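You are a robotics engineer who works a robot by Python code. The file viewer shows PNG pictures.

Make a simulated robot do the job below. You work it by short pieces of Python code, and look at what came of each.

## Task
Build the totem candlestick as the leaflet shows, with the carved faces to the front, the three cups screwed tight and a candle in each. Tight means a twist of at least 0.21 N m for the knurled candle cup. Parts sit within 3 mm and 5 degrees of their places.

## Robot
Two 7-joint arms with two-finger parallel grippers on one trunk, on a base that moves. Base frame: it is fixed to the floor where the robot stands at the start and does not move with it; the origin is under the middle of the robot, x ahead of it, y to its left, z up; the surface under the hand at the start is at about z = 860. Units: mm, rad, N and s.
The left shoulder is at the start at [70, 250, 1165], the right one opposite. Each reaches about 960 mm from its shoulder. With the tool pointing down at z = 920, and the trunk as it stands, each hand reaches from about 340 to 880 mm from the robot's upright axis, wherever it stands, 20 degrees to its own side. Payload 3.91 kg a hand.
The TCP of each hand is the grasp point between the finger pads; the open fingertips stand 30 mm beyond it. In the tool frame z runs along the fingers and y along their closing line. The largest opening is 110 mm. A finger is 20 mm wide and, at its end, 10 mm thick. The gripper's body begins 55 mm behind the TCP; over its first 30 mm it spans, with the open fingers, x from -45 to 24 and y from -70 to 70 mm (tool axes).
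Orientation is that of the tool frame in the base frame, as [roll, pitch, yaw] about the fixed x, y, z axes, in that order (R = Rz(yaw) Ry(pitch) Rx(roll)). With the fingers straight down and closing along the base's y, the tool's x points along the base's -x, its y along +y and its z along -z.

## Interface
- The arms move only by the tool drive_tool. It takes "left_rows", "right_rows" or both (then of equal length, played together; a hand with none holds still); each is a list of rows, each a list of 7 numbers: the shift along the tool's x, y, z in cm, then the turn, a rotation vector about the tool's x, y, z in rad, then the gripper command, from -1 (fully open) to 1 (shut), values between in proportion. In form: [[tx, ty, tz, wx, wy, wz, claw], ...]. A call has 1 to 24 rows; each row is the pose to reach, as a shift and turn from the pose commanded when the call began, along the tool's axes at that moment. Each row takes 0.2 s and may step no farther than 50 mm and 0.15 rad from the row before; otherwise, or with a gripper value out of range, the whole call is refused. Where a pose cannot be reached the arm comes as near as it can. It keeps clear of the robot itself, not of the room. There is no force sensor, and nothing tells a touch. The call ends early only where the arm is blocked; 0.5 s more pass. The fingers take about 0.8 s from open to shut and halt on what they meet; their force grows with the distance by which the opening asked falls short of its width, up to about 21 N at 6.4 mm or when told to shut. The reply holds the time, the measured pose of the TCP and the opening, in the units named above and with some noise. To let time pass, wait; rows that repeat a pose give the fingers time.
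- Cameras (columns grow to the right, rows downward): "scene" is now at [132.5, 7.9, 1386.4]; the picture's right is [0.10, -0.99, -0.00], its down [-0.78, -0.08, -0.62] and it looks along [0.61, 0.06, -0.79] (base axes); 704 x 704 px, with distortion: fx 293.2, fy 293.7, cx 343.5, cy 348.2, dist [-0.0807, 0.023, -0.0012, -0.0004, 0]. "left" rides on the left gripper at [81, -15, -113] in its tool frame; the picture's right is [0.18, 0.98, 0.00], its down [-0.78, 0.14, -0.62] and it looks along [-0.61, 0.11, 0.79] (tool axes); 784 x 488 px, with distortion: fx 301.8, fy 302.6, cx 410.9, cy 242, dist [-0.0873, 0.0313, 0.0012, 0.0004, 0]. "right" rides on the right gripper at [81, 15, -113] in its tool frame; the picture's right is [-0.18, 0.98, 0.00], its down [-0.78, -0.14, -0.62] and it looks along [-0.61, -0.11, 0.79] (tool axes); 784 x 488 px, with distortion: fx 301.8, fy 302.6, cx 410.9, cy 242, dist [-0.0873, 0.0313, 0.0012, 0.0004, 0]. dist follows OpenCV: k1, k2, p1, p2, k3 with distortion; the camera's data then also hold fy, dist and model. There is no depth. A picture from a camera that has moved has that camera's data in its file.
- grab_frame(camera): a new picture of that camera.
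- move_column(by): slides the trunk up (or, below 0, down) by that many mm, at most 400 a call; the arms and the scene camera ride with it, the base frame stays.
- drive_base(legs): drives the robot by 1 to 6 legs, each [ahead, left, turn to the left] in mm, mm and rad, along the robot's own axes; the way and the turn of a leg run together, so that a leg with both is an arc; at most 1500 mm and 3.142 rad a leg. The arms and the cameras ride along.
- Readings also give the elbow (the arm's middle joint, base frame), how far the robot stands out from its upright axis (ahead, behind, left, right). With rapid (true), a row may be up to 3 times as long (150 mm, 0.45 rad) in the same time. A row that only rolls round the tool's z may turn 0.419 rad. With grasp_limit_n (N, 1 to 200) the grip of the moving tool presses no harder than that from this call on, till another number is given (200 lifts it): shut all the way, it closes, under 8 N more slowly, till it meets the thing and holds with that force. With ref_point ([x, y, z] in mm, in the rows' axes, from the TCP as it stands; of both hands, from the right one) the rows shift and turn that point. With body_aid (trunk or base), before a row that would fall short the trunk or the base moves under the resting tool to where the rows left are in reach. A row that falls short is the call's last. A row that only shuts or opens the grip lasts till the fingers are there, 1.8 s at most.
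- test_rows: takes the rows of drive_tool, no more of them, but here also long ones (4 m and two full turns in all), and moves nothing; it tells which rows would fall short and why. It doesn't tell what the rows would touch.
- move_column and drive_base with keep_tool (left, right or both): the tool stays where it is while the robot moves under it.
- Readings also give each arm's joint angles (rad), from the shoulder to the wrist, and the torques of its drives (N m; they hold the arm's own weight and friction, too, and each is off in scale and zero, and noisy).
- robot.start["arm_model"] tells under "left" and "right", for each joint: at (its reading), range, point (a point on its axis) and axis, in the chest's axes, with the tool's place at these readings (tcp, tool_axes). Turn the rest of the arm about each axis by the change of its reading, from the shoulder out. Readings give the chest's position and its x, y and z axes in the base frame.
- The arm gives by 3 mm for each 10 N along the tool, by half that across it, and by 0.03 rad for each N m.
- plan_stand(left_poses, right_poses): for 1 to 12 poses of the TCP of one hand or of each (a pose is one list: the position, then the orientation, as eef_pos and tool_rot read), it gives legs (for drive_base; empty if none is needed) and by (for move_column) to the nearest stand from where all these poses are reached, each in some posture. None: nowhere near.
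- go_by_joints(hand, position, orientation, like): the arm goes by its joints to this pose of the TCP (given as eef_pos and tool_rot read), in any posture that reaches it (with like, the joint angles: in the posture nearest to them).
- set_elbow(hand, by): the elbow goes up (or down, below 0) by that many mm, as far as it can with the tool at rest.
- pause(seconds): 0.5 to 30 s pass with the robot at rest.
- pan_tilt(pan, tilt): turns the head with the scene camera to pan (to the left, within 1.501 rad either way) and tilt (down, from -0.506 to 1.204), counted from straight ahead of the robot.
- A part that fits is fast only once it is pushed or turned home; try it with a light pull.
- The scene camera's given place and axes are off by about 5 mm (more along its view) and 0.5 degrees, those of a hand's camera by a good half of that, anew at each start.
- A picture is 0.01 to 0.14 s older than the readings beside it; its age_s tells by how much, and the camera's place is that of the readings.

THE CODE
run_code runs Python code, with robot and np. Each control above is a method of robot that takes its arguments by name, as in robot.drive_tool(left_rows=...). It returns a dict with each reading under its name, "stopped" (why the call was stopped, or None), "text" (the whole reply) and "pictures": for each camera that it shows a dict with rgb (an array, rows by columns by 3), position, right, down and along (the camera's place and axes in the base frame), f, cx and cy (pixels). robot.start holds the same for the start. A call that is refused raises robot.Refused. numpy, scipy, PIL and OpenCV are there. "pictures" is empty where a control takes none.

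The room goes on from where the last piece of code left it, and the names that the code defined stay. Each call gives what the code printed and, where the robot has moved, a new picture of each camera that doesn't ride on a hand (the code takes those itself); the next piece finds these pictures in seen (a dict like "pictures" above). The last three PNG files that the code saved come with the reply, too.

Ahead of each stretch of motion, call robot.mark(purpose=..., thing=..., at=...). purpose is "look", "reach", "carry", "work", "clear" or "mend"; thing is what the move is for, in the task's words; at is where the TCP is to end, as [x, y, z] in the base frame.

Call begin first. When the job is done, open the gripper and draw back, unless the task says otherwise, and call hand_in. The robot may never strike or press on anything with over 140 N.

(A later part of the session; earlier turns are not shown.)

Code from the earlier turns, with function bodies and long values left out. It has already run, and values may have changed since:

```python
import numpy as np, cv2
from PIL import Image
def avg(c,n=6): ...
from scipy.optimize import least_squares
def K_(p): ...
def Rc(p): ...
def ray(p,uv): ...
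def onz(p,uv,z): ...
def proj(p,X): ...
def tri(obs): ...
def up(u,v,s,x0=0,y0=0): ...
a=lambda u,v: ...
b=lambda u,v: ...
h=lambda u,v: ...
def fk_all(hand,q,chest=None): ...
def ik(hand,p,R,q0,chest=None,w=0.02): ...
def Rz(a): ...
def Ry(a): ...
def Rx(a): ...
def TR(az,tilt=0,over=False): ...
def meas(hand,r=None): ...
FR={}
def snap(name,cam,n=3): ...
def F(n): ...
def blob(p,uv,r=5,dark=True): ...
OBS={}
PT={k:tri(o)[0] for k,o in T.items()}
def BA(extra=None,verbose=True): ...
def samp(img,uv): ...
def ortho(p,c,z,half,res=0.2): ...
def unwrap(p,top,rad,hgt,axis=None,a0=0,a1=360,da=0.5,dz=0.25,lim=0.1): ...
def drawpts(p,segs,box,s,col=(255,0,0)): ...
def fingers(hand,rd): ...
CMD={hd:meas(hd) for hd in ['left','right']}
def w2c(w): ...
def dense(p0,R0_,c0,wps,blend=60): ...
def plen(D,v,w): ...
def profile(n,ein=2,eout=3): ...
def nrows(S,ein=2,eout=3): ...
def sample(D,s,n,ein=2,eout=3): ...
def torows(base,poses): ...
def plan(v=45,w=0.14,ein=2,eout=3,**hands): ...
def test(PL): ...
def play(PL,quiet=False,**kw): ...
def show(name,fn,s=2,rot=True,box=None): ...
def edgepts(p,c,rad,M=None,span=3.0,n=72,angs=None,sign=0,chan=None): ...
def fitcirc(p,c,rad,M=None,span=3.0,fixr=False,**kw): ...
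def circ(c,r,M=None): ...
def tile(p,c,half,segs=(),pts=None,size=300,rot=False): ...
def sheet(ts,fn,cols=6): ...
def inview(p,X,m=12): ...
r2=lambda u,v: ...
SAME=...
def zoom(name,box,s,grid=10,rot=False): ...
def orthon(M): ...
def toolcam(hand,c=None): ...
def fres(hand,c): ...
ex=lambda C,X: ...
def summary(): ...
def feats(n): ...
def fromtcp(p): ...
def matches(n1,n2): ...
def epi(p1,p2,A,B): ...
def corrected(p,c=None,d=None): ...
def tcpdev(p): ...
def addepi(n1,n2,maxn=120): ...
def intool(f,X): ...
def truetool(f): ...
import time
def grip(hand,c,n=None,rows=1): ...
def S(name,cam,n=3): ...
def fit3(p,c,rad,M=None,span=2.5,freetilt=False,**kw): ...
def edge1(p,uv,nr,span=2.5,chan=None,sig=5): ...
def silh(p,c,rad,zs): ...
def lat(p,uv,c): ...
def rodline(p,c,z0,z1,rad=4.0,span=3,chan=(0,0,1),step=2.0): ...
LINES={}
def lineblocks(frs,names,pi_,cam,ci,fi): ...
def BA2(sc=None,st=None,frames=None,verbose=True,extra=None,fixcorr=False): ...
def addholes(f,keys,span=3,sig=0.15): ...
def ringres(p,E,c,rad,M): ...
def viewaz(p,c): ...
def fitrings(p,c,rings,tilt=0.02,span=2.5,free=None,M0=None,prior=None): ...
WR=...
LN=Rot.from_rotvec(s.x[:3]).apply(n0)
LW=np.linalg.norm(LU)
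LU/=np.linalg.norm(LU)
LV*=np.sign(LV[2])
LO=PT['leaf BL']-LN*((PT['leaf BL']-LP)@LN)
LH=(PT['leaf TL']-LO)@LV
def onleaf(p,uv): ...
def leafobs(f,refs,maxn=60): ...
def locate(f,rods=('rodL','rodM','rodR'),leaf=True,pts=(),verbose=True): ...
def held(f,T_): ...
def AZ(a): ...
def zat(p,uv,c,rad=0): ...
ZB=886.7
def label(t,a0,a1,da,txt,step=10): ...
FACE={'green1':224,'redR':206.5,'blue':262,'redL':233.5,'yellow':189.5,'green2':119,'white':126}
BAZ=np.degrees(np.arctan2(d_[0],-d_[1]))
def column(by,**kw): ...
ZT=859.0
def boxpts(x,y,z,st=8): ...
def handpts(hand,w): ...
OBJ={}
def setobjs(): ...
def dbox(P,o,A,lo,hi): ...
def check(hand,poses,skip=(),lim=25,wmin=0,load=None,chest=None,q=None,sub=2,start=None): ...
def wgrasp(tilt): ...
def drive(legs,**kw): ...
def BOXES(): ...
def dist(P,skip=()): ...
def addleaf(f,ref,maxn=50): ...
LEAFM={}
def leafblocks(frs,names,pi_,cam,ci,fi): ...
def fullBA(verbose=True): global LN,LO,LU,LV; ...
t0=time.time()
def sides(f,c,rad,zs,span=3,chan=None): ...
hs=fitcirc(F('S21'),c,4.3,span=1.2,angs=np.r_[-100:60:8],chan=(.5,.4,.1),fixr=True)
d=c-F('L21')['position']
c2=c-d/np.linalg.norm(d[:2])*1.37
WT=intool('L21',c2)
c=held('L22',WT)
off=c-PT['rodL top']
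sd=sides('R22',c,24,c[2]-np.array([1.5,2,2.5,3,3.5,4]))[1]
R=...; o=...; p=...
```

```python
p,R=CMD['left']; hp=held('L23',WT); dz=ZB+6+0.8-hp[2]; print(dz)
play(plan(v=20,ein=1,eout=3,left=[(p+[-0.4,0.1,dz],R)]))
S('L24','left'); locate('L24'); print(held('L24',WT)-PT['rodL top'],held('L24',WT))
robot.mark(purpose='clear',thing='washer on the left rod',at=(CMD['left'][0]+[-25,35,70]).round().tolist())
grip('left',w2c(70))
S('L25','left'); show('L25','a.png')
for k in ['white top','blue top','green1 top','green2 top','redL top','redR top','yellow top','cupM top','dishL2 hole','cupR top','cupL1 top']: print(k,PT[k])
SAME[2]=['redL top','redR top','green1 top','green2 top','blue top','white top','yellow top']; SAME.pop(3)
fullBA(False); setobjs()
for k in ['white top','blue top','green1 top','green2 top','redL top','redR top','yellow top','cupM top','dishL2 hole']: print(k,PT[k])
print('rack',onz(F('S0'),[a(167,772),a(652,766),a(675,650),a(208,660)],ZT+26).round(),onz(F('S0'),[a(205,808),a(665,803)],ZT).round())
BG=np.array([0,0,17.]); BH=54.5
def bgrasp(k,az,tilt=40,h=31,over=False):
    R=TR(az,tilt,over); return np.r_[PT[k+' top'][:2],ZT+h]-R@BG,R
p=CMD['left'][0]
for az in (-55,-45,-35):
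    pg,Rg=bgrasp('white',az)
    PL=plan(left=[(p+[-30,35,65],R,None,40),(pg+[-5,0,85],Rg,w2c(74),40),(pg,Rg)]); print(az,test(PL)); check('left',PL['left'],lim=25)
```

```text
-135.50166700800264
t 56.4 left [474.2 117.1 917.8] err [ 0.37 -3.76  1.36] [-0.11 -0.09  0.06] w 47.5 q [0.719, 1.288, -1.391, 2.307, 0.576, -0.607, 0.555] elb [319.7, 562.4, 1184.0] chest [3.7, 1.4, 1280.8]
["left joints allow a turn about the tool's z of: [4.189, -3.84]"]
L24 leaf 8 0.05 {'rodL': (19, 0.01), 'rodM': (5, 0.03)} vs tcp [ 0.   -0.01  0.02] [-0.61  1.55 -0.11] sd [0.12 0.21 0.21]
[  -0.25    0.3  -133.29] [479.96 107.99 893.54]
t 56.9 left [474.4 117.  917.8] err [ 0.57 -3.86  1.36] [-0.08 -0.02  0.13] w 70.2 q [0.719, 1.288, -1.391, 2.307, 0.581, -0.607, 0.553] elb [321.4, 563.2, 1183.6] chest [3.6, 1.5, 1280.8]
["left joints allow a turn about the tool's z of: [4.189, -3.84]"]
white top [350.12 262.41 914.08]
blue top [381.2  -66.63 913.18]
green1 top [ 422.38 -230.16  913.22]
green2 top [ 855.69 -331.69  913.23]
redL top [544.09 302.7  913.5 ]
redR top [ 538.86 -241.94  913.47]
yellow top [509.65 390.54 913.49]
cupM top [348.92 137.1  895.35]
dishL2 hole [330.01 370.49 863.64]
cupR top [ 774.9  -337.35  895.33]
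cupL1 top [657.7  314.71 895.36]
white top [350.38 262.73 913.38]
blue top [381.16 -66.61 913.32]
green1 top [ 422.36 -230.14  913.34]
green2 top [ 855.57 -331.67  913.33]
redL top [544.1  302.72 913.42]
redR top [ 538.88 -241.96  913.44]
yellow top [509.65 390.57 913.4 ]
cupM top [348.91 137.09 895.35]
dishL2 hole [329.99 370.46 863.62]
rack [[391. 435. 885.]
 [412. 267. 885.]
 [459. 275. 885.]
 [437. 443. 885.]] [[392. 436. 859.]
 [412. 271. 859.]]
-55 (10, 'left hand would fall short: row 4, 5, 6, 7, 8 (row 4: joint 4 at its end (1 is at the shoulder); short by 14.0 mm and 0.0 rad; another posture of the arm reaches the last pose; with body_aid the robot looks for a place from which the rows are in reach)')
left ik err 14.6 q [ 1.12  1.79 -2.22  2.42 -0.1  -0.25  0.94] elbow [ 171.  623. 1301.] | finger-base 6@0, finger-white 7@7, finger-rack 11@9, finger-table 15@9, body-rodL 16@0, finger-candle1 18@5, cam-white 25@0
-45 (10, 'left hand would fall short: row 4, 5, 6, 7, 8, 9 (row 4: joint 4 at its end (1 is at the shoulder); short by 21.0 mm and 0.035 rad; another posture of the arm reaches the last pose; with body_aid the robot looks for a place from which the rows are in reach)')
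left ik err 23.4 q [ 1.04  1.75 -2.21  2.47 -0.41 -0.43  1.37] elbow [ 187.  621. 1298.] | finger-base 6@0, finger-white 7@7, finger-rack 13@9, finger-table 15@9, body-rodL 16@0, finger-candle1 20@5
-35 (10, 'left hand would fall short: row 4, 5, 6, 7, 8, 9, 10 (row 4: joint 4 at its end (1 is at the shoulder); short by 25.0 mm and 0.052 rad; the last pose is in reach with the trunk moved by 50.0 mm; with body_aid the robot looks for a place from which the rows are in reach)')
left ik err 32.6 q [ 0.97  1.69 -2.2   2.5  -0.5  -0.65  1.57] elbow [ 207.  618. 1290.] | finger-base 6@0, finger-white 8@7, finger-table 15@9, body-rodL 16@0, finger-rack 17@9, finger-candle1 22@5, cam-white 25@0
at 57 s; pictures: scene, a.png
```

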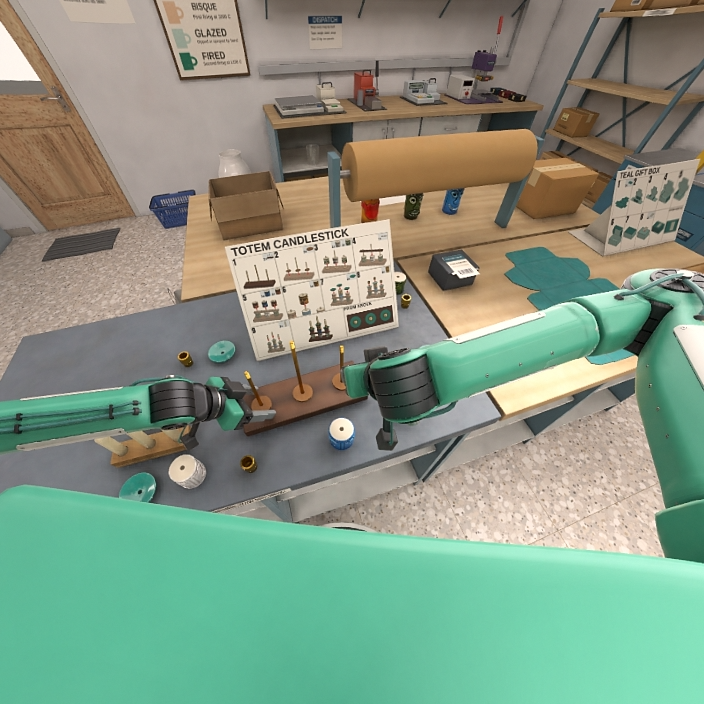

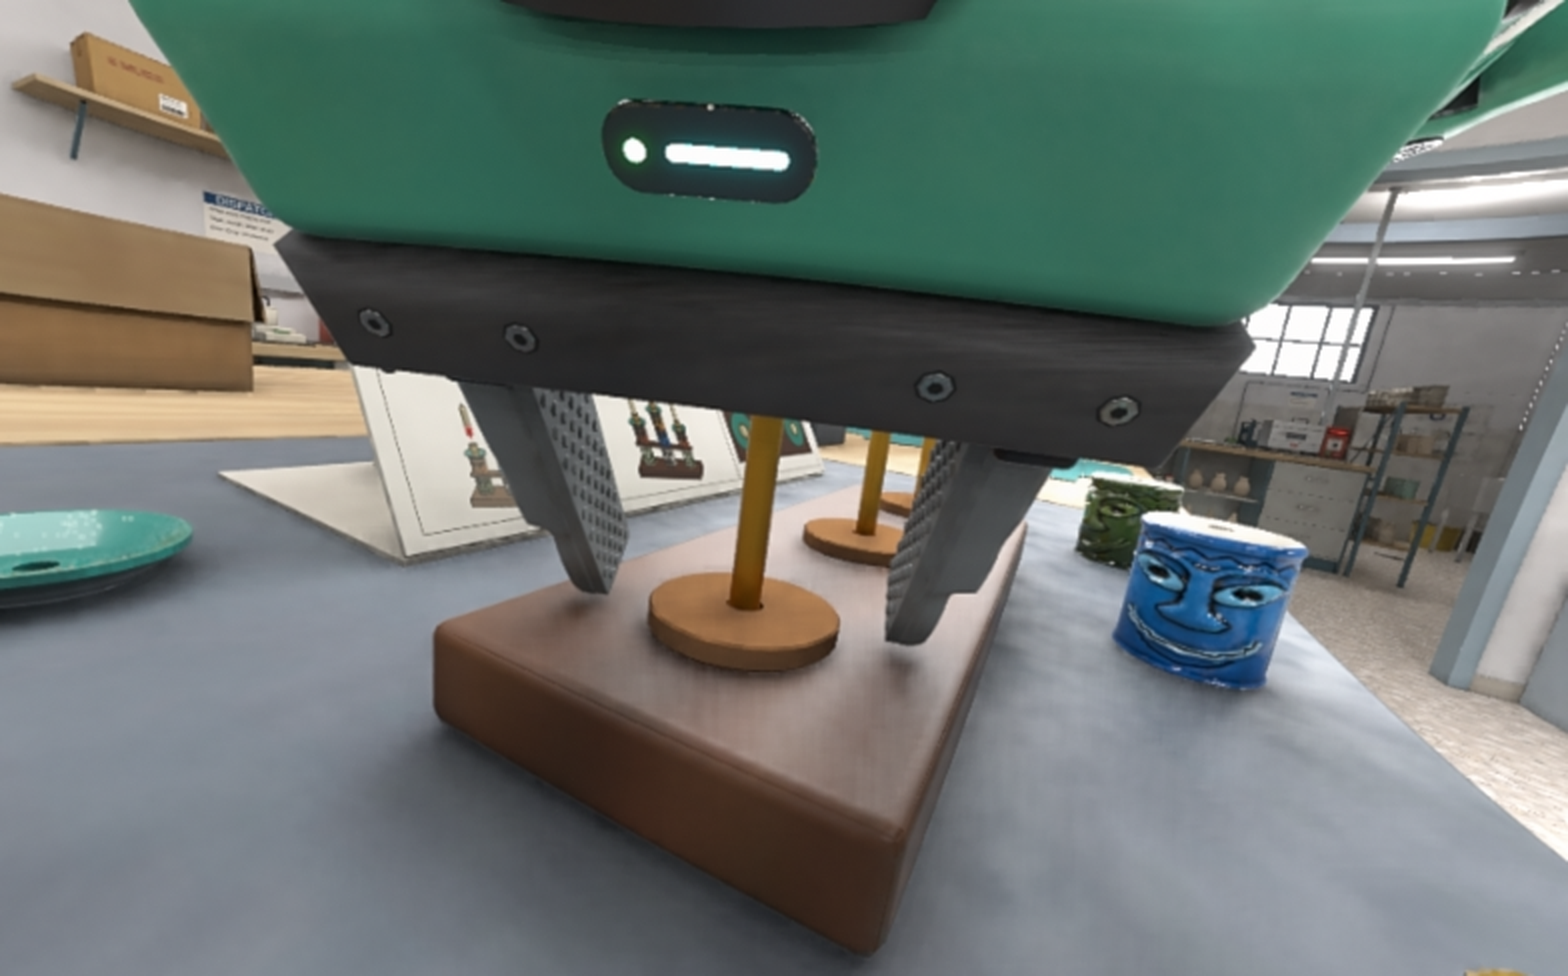

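```python
OBJ['candle1']=(np.array([434.,291.]),11,ZT,980)
_BX2=BOXES
def BOXES():
    b_=_BX2(); b_['rack']=(np.array([425,355,ZT]),Rz(7.3),(-25,-87,-5),(25,87,27)); return b_
p,R=CMD['left']
pg,Rg=bgrasp('green1',40)
PL=plan(left=[(p+[-12,35,70],R,None,40),([455,255,1075],TR(-66,41),w2c(76))],
        right=[(pg+[-8,10,100],TR(30,40),w2c(76),50),(pg+[-10,-8,45],Rg)])
print(test(PL)); check('left',PL['left']); qs=check('right',PL['right']+[(pg,Rg,w2c(76))])
Rp=TR(40-34.7,40); hov=PT['rodL top']+[0,0,31+15]-Rp@BG
PD={'right':PL['right']+[(pg,Rg,0),(pg+[0,0,100],Rg,0),(hov+[-50,-100,30],Rp,0),(hov,Rp,0),(hov-[0,0,149],Rp,0)]}; print(test(PD)); check('right',PD['right'],sub=8);
```

```text
(8, 'every row is in reach')
left ik err 0.0 q [ 0.94  1.87 -1.28  2.41  1.81 -0.57 -0.53] elbow [ 162.  619. 1344.] | finger-base 6@0, body-rodL 16@0
right ik err 0.0 q [ 1.39  0.86 -2.1   2.16 -2.69  0.55 -2.22] elbow [ 180. -610. 1224.] | finger-green1 9@8, finger-table 15@8
(13, 'every row is in reach')
right ik err 0.0 q [ 1.47 -0.27 -2.04  1.72 -2.46  1.33 -1.21] elbow [ 398. -238. 1235.] | finger-green1 -1@8, body-rodL 8@12, finger-table 15@8, finger-base 21@12, finger-rodM 21@11, finger-rodL 24@12
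at 57 s; pictures: scene
```

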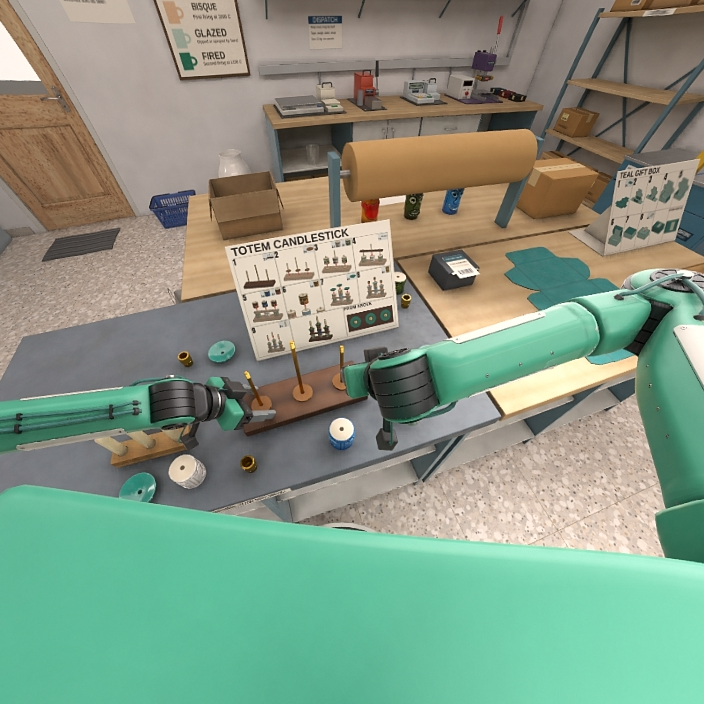

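```python
robot.mark(purpose='reach',thing='green bead (near)',at=pg.round().tolist())
PL=plan(left=[(p+[-10,35,70],R,None,40),([455,290,1085],TR(-70,41),w2c(76))],
        right=[(pg+[-8,10,100],TR(30,40),w2c(76),50),(pg+[-10,-8,45],Rg)])
print(test(PL)); check('left',PL['left']); play(PL)
S('R26','right'); locate('R26',pts=[]); S('L26','left'); locate('L26')
show('R26','a.png'); show('L26','b.png')
```

```text
(8, 'every row is in reach')
left ik err 0.0 q [ 1.04  1.94 -1.35  2.34  2.05 -0.67 -0.84] elbow [ 133.  620. 1347.] | finger-base 7@0, body-rodL 16@0
t 59.8 left [ 453.8  286.6 1085. ] err [-1.2 -3.4  0. ] [ 0.   -0.07  0.24] w 75.6 q [0.991, 1.953, -1.306, 2.356, 2.072, -0.653, -0.853] elb [129.9, 614.3, 1355.4] chest [2.4, -0.6, 1278.5]
t 59.8 right [ 405.3 -247.5  950.5] err [ 1.31 -2.34  2.48] [-0.1   0.08  0.12] w 75.8 q [1.504, 0.939, -2.098, 2.264, -2.538, 0.588, -2.32] elb [158.5, -627.5, 1248.5] chest [2.4, -0.6, 1278.5]
["left joints allow a turn about the tool's z of: [2.269, -4.538]", "right joints allow a turn about the tool's z of: [6.283, -1.047]"]
R26 leaf 9 0.04 {'rodL': (27, -0.08), 'rodR': (27, 0.04)} vs tcp [-0.01  0.    0.02] [ 0.08 -1.11 -0.25] sd [0.2  0.21 0.28]
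L26 leaf 33 0.05 {'rodL': (56, 0.02)} vs tcp [0.02 0.01 0.01] [ 0.01  1.42 -1.09] sd [0.18 0.36 0.35]
at 60 s; pictures: scene, a.png, b.png
```

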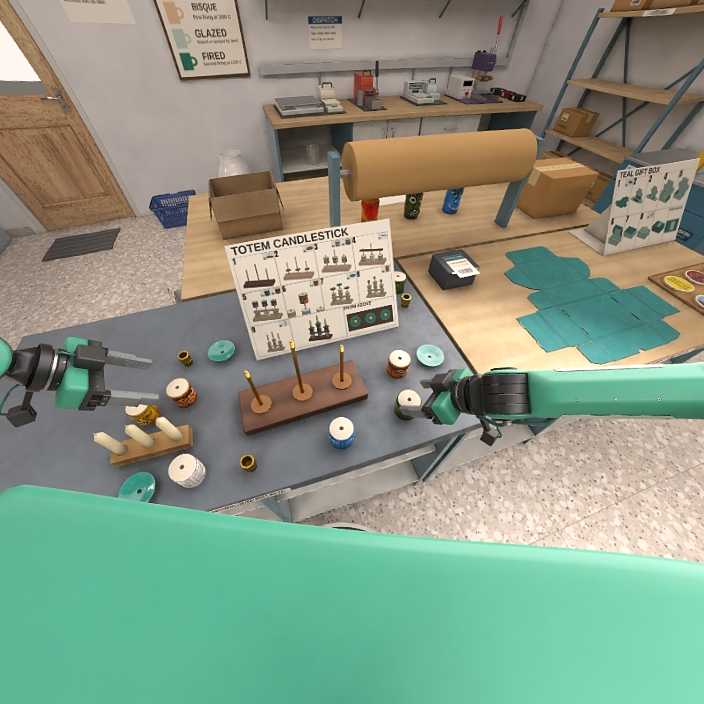

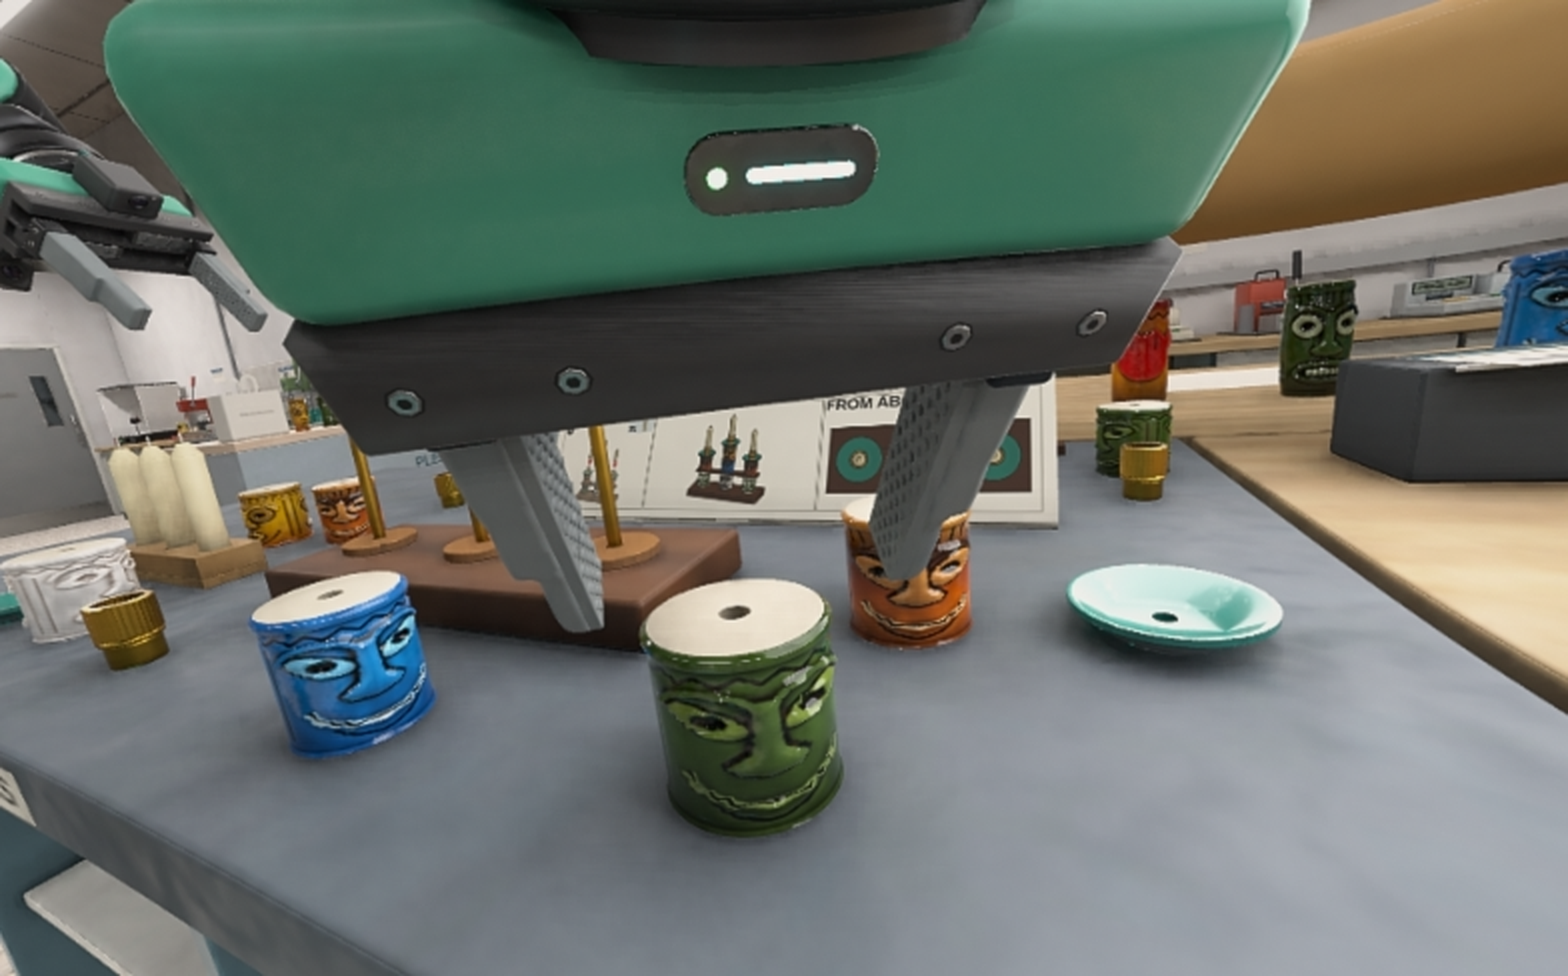

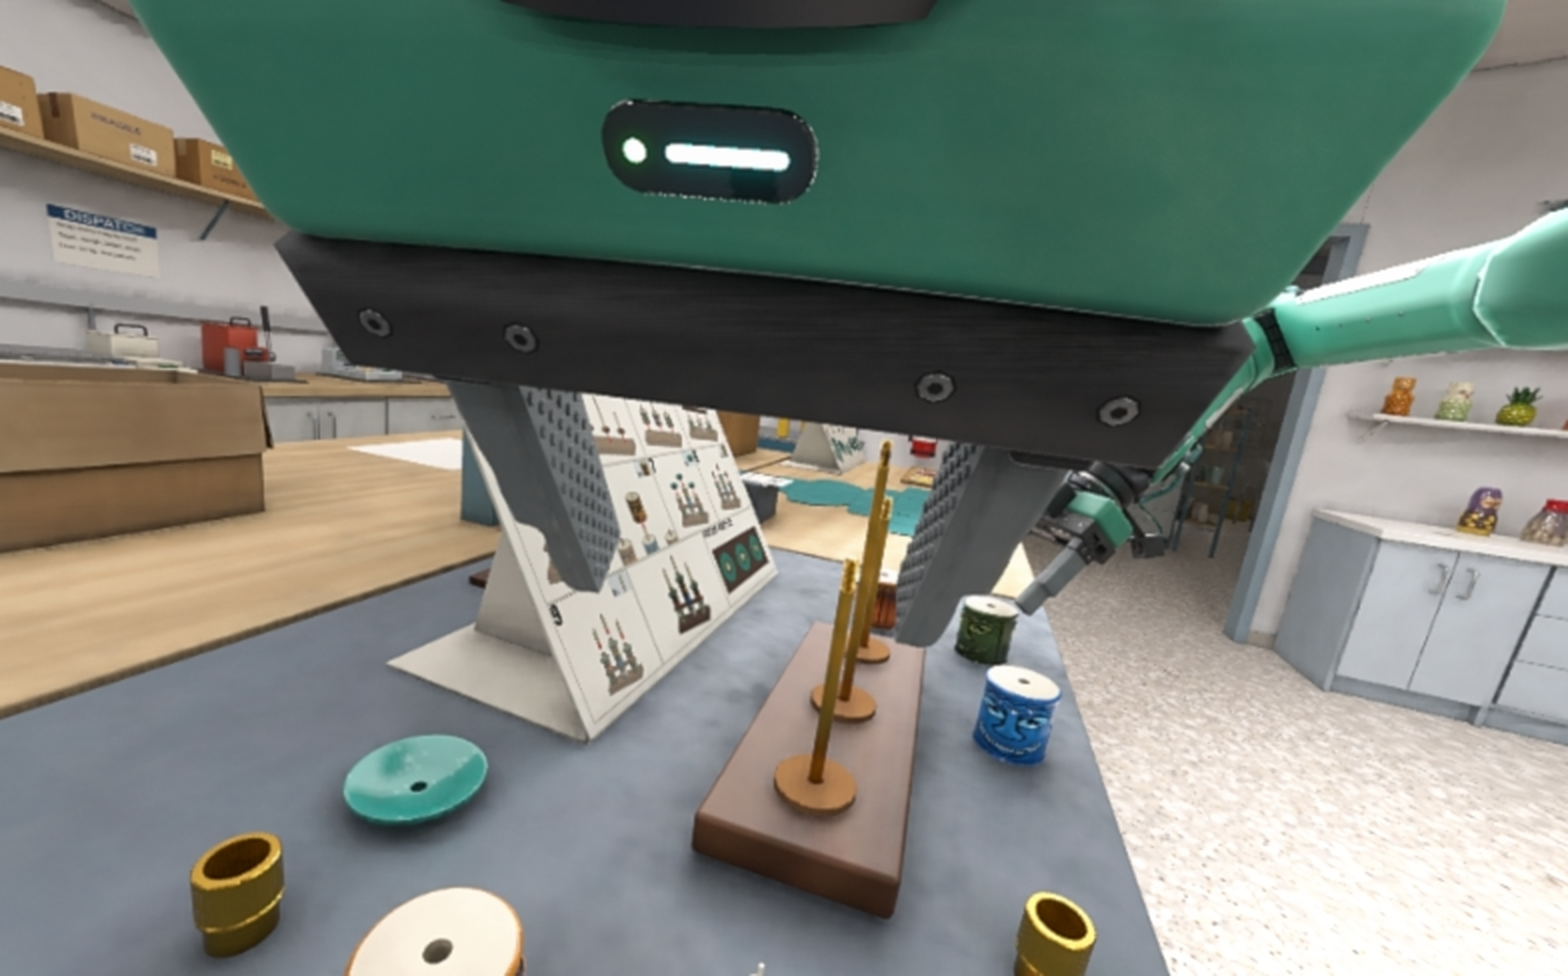

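```python
addholes('R26',['green1 top','blue top','dishR hole','cupM top']); addholes('L26',['green1 top','blue top','dishL1 hole','cupL1 top','cupM top','redL top'])
def loc2(f,**kw): return locate(f,pts=[(PT[k],OBS[(f,k)][0],max(0.25,OBS[(f,k)][1])) for k in PT if (f,k) in OBS],**kw)
loc2('R26'); loc2('L26')
for f in ['R26','L26']:
    for k,o_ in FR[f]['lines'].items(): LINES[(f,k)]=o_
addleaf('L26','R1'); addleaf('L26','R12'); addleaf('R26','R6'); fullBA(['R26','L26'])
def ringcal(f,c,r,dz,angs,chan,span=3):
    p=F(f); az=viewaz(p,c)
    for it in range(2):
        E=edgepts(p,c+[0,0,dz],r,None,span if it==0 else 1.5,angs=az+np.array(angs),chan=chan)
        s1=least_squares(lambda x:ringres(p,E,c+[0,0,x[1]],x[0],np.eye(3)),[r,dz],loss='cauchy',f_scale=0.2); r,dz=s1.x
    return s1.x.round(2),len(E),np.median(np.abs(s1.fun)).round(2)
for f,k in [('R26','green1 top'),('R26','blue top'),('R16','redR top'),('L21','green1 top'),('L21','blue top'),('L16','yellow top'),('L16','redL top'),('R11','green1 top')]:
    print(f,k,'disc',ringcal(f,PT[k],25,0,np.r_[0:360:5],(-.5,0,-.5) if 'blue' in k else (0,-.3,-.7)),'foot',ringcal(f,PT[k],27.2,-53.5,np.r_[105:256:4],None,4))
def faceaz(f,top,guess,M=None,rad=26.6,z0=12,z1=48,half=50):
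    im=unwrap(F(f),top,rad,54,M,a0=guess-90,a1=guess+90,da=0.5,dz=0.5,lim=0.25).astype(np.float32)[int(z0*2):int(z1*2)]
    ok=im.sum(2)>0; g=np.log(im.mean(2)+12); g=cv2.GaussianBlur(g,(0,0),1.2)-cv2.GaussianBlur(g,(0,0),7); g=np.clip(g,-0.5,0.12); ok=cv2.erode(ok.astype(np.uint8),np.ones((1,15),np.uint8))>0
    sc=[];ds=np.arange(-24,25)
    for d in ds:
        c=180+d; n=int(half*2); A=g[:,c-n:c][:,::-1]; B=g[:,c+1:c+n+1]; m=ok[:,c-n:c][:,::-1]&ok[:,c+1:c+n+1]; sc.append(np.corrcoef(A[m],B[m])[0,1] if m.sum()>200 else -1)
    j=int(np.clip(np.argmax(sc),1,len(sc)-2)); y0,y1,y2=sc[j-1:j+2]
    return round(guess+0.5*(ds[j]+0.5*(y0-y2)/(y0-2*y1+y2)),1),round(y1,2)
for f,k,g in [('R26','green1',224),('R11','green1',224),('R26','blue',262),('R11','blue',262),('R11','redR',206),('R15','redL',233),('R16','redL',233),('L25','blue',82),('L26','blue',82)]: print(f,k,faceaz(f,PT[k+' top'],g))
c=PT['green1 top']; sheet([tile(F('R26'),c-[0,0,25],45,[circ(c,25),circ(c-[0,0,53.5],27.2),circ(c,4.5)],None,900,True)],'a.png')
```

```text
R26 green1 top [0.53 0.08] 4.5 | R26 blue top [ 0.67 -0.08] 4.6 | R26 dishR hole [ 0.05 -0.08] 4.45 | 
L26 blue top [-0.12 -0.07] 4.37 | L26 dishL1 hole [ 0.34 -0.15] 4.11 | L26 cupL1 top [ 0.49 -0.26] 10.72 | L26 cupM top [0.07 0.1 ] 10.58 | L26 redL top [ 0.06 -0.38] 4.5 | 
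R26 leaf 9 0.04 {'rodL': (27, -0.09), 'rodR': (27, -0.04)} vs tcp [-0.01 -0.    0.05] [ 0.27 -1.25 -0.33] sd [0.16 0.17 0.17]
L26 leaf 33 0.06 {'rodL': (56, 0.04)} vs tcp [0.03 0.01 0.01] [ 0.06  1.17 -1.12] sd [0.16 0.16 0.24]
cost 1685.5
scene [0.06 0.1  0.13] [ 1.75 -6.73 -1.33]
left [-0.22  0.06 -0.  ] [1.34 0.66 5.58]
right [ 0.15  0.1  -0.18] [-0.86 -0.59 -0.8 ]
{'washer1': [443.1, -335.7, 865.1], 'washer2': [675.9, -351.2, 865.0], 'redR top': [538.7, -241.9, 913.7], 'rodR top': [512.7, -89.4, 1027.1], 'rodM top': [496.4, 9.1, 1081.6], 'rodL top': [480.1, 107.6, 1027.0], 'dishL1 hole': [675.6, 221.1, 863.8], 'yellow top': [509.5, 390.4, 913.7]}
rod pitch 99.82865911737134
L26 vs cam [ 0.02 -0.05  0.05] [-0.95  1.5   1.54]  vs tcp [0.04 0.02 0.01] [ 0.06  0.78 -0.83]
R26 vs cam [ 0.01 -0.01  0.02] [-0.62 -0.56  0.82]  vs tcp [-0.01  0.    0.02] [ 0.29 -0.9  -0.16]
R26 green1 top disc (array([25.51,  0.08]), 72, np.float64(0.1)) foot (array([ 27.33, -53.32]), 38, np.float64(0.11))
R26 blue top disc (array([25.7,  0. ]), 72, np.float64(0.12)) foot (array([ 27.58, -51.53]), 38, np.float64(0.11))
R16 redR top disc (array([25.63,  0.06]), 67, np.float64(0.09)) foot (array([ 27.24, -53.34]), 38, np.float64(0.15))
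L21 green1 top disc (array([26.  , -0.14]), 72, np.float64(0.23)) foot (array([ 27.24, -52.96]), 38, np.float64(0.09))
L21 blue top disc (array([25.68,  0.02]), 70, np.float64(0.28)) foot (array([ 27.79, -52.09]), 10, np.float64(0.09))
L16 yellow top disc (array([25.76, -0.17]), 72, np.float64(0.07)) foot (array([ 27.21, -53.82]), 37, np.float64(0.16))
L16 redL top disc (array([26.06, -0.68]), 72, np.float64(0.15)) foot (array([ 20.4 , -82.75]), 30, np.float64(0.31))
R11 green1 top disc (array([25.8 ,  0.52]), 71, np.float64(0.16)) foot (array([ 27.72, -52.75]), 31, np.float64(0.28))
R26 green1 (np.float64(226.0), np.float64(0.69))
R11 green1 (np.float64(224.9), np.float64(0.51))
R26 blue (np.float64(263.8), np.float64(0.85))
R11 blue (np.float64(263.2), np.float64(0.84))
R11 redR (np.float64(206.6), np.float64(0.77))
R15 redL (np.float64(233.4), np.float64(0.83))
R16 redL (np.float64(233.6), np.float64(0.83))
L25 blue (np.float64(82.7), np.float64(0.86))
L26 blue (np.float64(83.8), np.float64(0.9))
at 60 s; pictures: a.png
```

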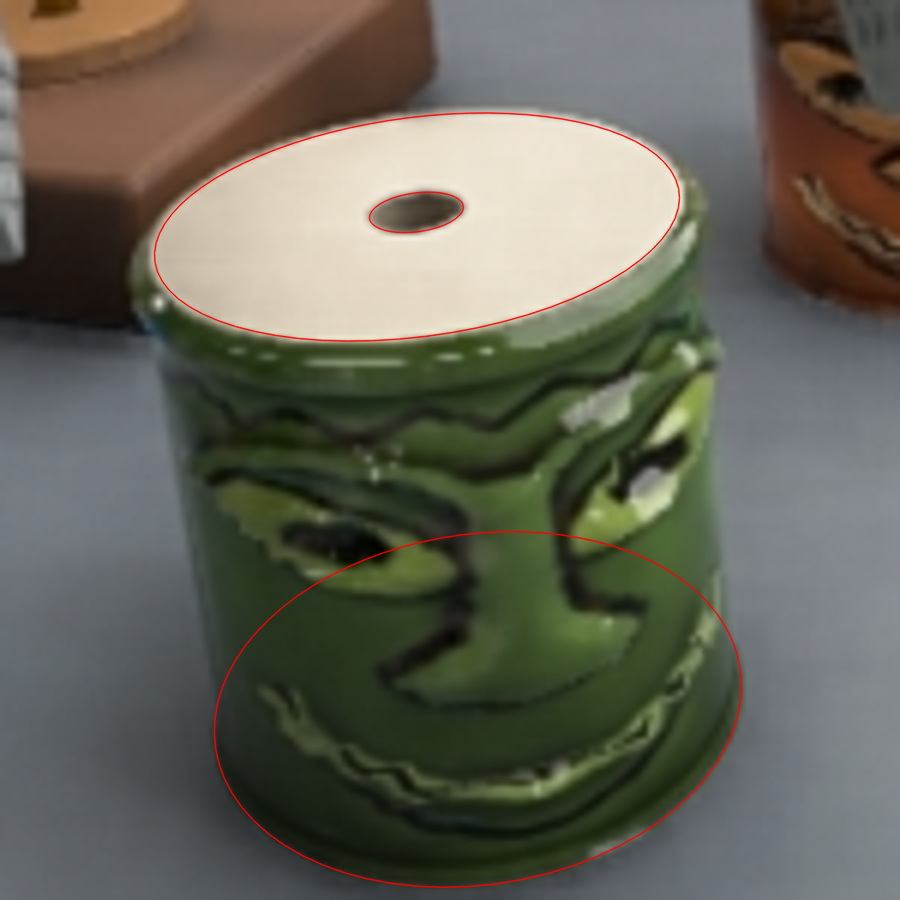

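```python
FACE.update(green1=225.3,blue=263.2,redR=206.6,redL=233.5)
def goto_tool(hand,f,X,Tt):
    "command pose that brings the world point X (as seen in frame f) to Tt in the tool frame"
    p,R=CMD[hand]; return p+R@(intool(f,X)-Tt)
BT=BG+(54.5-31)*np.array([-np.sin(np.radians(40)),0,-np.cos(np.radians(40))])
R=CMD['right'][1]; pg=goto_tool('right','R26',PT['green1 top'],BT)
play(plan(v=20,ein=1,eout=2,right=[(pg,R,w2c(68))]))
S('R27','right'); locate('R27')
BR=[(0.0,25.6,np.r_[-50:51:3,130:231:3],(0,-.3,-.7)),(-53.3,27.3,np.r_[105:256:3],None),(0,4.5,np.r_[0:360:15],(0.3,0.5,0.2))]
o=fitrings(F('R27'),PT['green1 top'],BR,tilt=0.002); print(o['c']-PT['green1 top'],intool('R27',o['c']),intool('R27',PT['green1 top']),o['res'])
grip('right',1,200)
S('R28','right'); locate('R28'); o2=fitrings(F('R28'),PT['green1 top'],BR,tilt=0.01); print(o2['c']-PT['green1 top'],intool('R28',o2['c']),o2['lean'],o2['res'],faceaz('R28',o2['c'],225))
sheet([tile(F('R27'),o['c']-[0,0,25],45,o['segs'],o['E'],800,True),tile(F('R28'),o2['c']-[0,0,25],45,o2['segs'],o2['E'],800,True)],'a.png')
```

```text
t 61.1 right [ 413.6 -236.3  902.9] err [ 1.33 -2.56  1.94] [-0.17  0.31  0.14] w 68.7 q [1.34, 0.883, -2.028, 2.173, -2.637, 0.586, -2.302] elb [171.6, -614.5, 1211.1] chest [2.9, 0.8, 1279.1]
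["right joints allow a turn about the tool's z of: [6.283, -1.047]"]
R27 leaf 0  {'rodR': (8, -0.02)} vs tcp [ 0.01 -0.01  0.02] [-0.49  0.43 -0.17] sd [0.6  0.63 0.79]
[ 2.09  2.26 -1.88] [-16.35  -0.93   1.82] [-15.2   -1.31  -1.58] [(63, 0.01, 0.14), (41, 0.07, 0.3), (24, 0.03, 0.17)]
t 62.1 right [ 413.7 -236.5  902.4] err [ 1.43 -2.76  1.44] [-0.24  0.18  0.2 ] w 54.1 q [1.339, 0.881, -2.028, 2.173, -2.639, 0.588, -2.302] elb [169.5, -615.3, 1211.5] chest [2.8, 0.7, 1279.1]
["right joints allow a turn about the tool's z of: [6.283, -1.047]"]
R28 leaf 0  {'rodM': (6, -0.01)} vs tcp [-0.   -0.    0.01] [-0.32  0.14 -0.1 ] sd [0.46 0.69 0.78]
[ 1.82  2.25 -1.75] [-16.66  -0.22   1.31] [-0.38 -0.74] [(66, 0.03, 0.23), (26, 0.12, 0.94), (24, 0.06, 0.21)] (np.float64(226.5), np.float64(0.58))
at 62 s; pictures: scene, a.png
```

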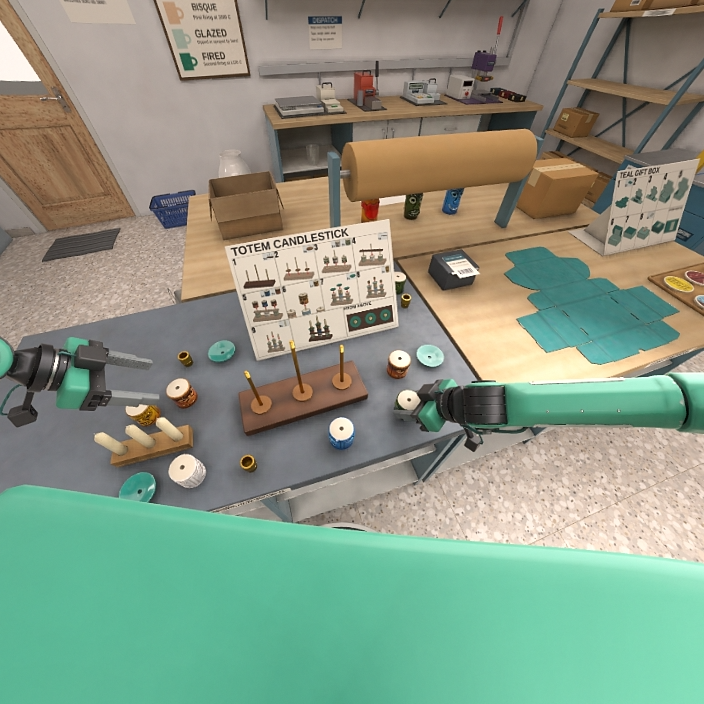

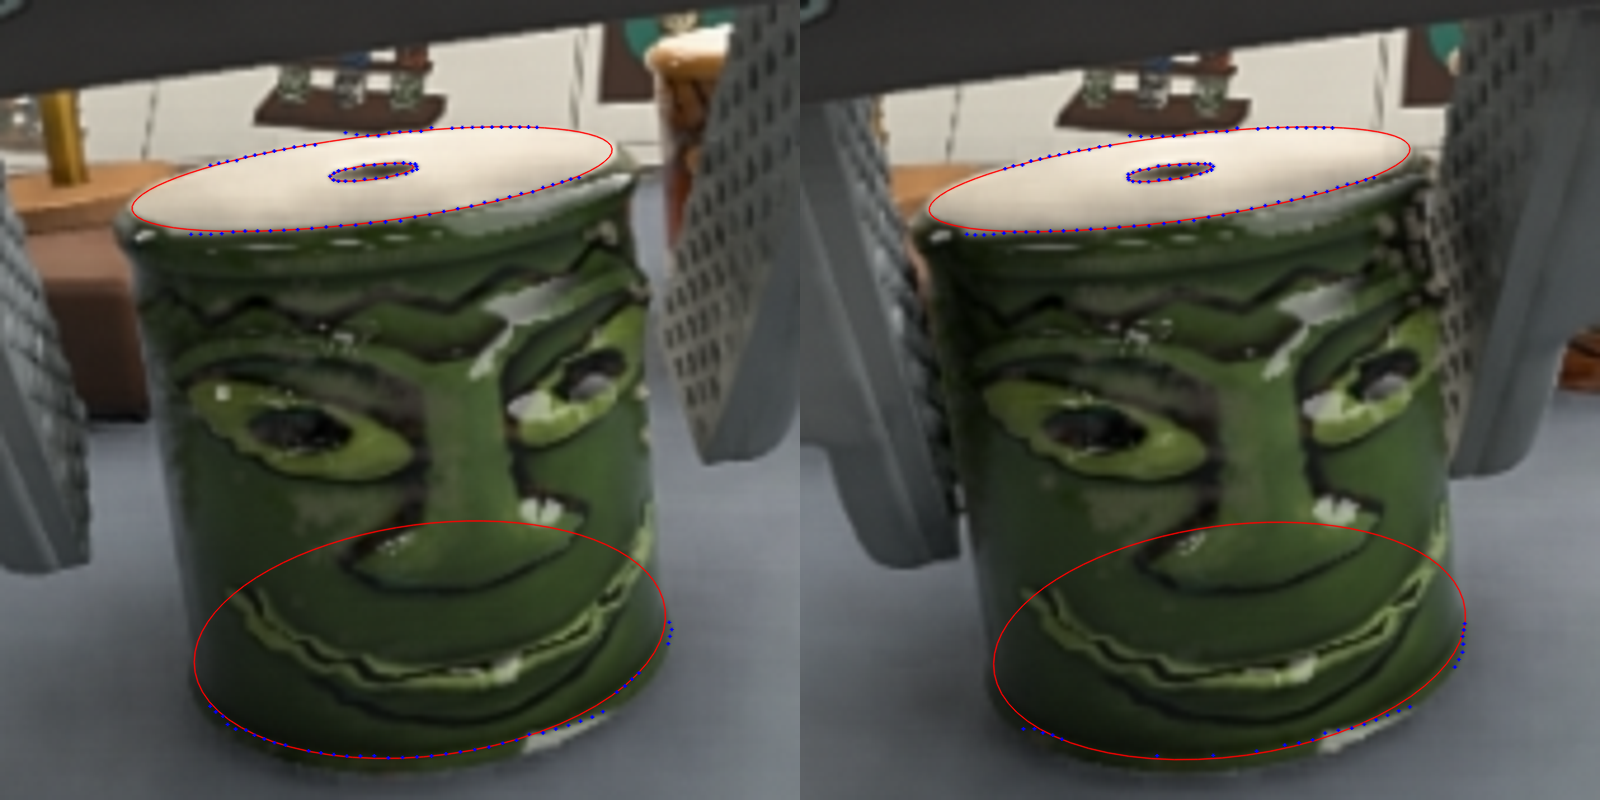

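```python
BT1=np.array([-15.5,-0.3,-1.2])
p0,R0_=CMD['right']; Rp=Rz(180+BAZ-225.6)@R0_; hov=PT['rodL top']+[0,0,54.5+14]-Rp@BT1
def cylpts(top,r,hgt,R):
    "points of an upright cylinder held in the tool frame"
    A=np.linspace(0,2*np.pi,24,endpoint=False); return np.vstack([np.c_[r*np.cos(A),r*np.sin(A),np.full(24,-z)]@R+top for z in np.linspace(0,hgt,6)])
OBJ.pop('green1')
robot.mark(purpose='carry',thing='green bead onto the left rod',at=(hov-[0,0,148]).round().tolist())
PL=plan(right=[(p0+[-5,10,90],R0_,None,60),([405,30,1095],Rp,None,90),(hov,Rp)])
print(hov,test(PL)); check('right',PL['right'],wmin=54,load=cylpts(BT1,28,55,R0_),lim=30); play(PL)
S('R29','right'); locate('R29'); S('L29','left'); loc=locate('L29',pts=[(PT[k],OBS[('L26',k)][0],0.5) for k in []]); S('S29','scene'); locate('S29')
BR=[(0.0,25.6,np.r_[130:231:3],(0,-.3,-.7)),(-53.5,27.3,np.r_[105:256:3],(0,0.3,0.7)),(0,4.5,np.r_[0:360:15],(0.3,0.5,0.2))]
o=fitrings(F('R29'),held('R29',BT1),BR,tilt=0.005,span=3); print(intool('R29',o['c']),o['lean'],o['res'],o['c']-PT['rodL top'])
show('R29','a.png'); sheet([tile(F(f),o['c']-[0,0,35],55,o['segs']+[PT['rodL top']],o['E'] if f=='R29' else None,600,f[0]!='S') for f in['R29','L29','S29']],'b.png')
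```

```text
[ 468.96  107.17 1084.62] (13, 'every row is in reach')
right ik err 0.0 q [ 1.45 -0.19 -1.62  1.83 -2.39  1.65 -1.48] elbow [ 397. -268. 1233.] | load-table 5@0, load-rodL 16@11, finger-table 20@0
t 65.3 right [ 469.6  105.7 1087.9] err [ 0.64 -1.47  3.28] [-0.11 -0.11  0.26] w 54.1 q [1.466, -0.19, -1.627, 1.85, -2.377, 1.653, -1.464] elb [400.1, -271.9, 1237.3] chest [4.3, 0.9, 1280.1]
["right joints allow a turn about the tool's z of: [4.887, -1.92]"]
R29 leaf 81 0.03 {'rodL': (38, 0.01), 'rodM': (84, -0.0), 'rodR': (58, 0.03)} vs tcp [0.   0.01 0.04] [-0.39 -0.05 -1.02] sd [0.13 0.08 0.26]
L29 leaf 29 0.06 {} vs tcp [-0.    0.02 -0.  ] [-0.6   0.88 -0.69] sd [0.44 0.46 0.42]
S29 leaf 7 0.06 {'rodL': (30, 0.04), 'rodM': (38, -0.06)} vs tcp [0.01 0.   0.01] [-0.01  0.13 -0.04] sd [0.25 0.21 0.25]
[-14.72   0.12  -0.81] [-0.11 -1.06] [(28, -0.01, 1.02), (46, -0.0, 0.19), (24, -0.02, 0.2)] [-0.15 -0.94 69.94]
at 65 s; pictures: scene, a.png, b.png
```

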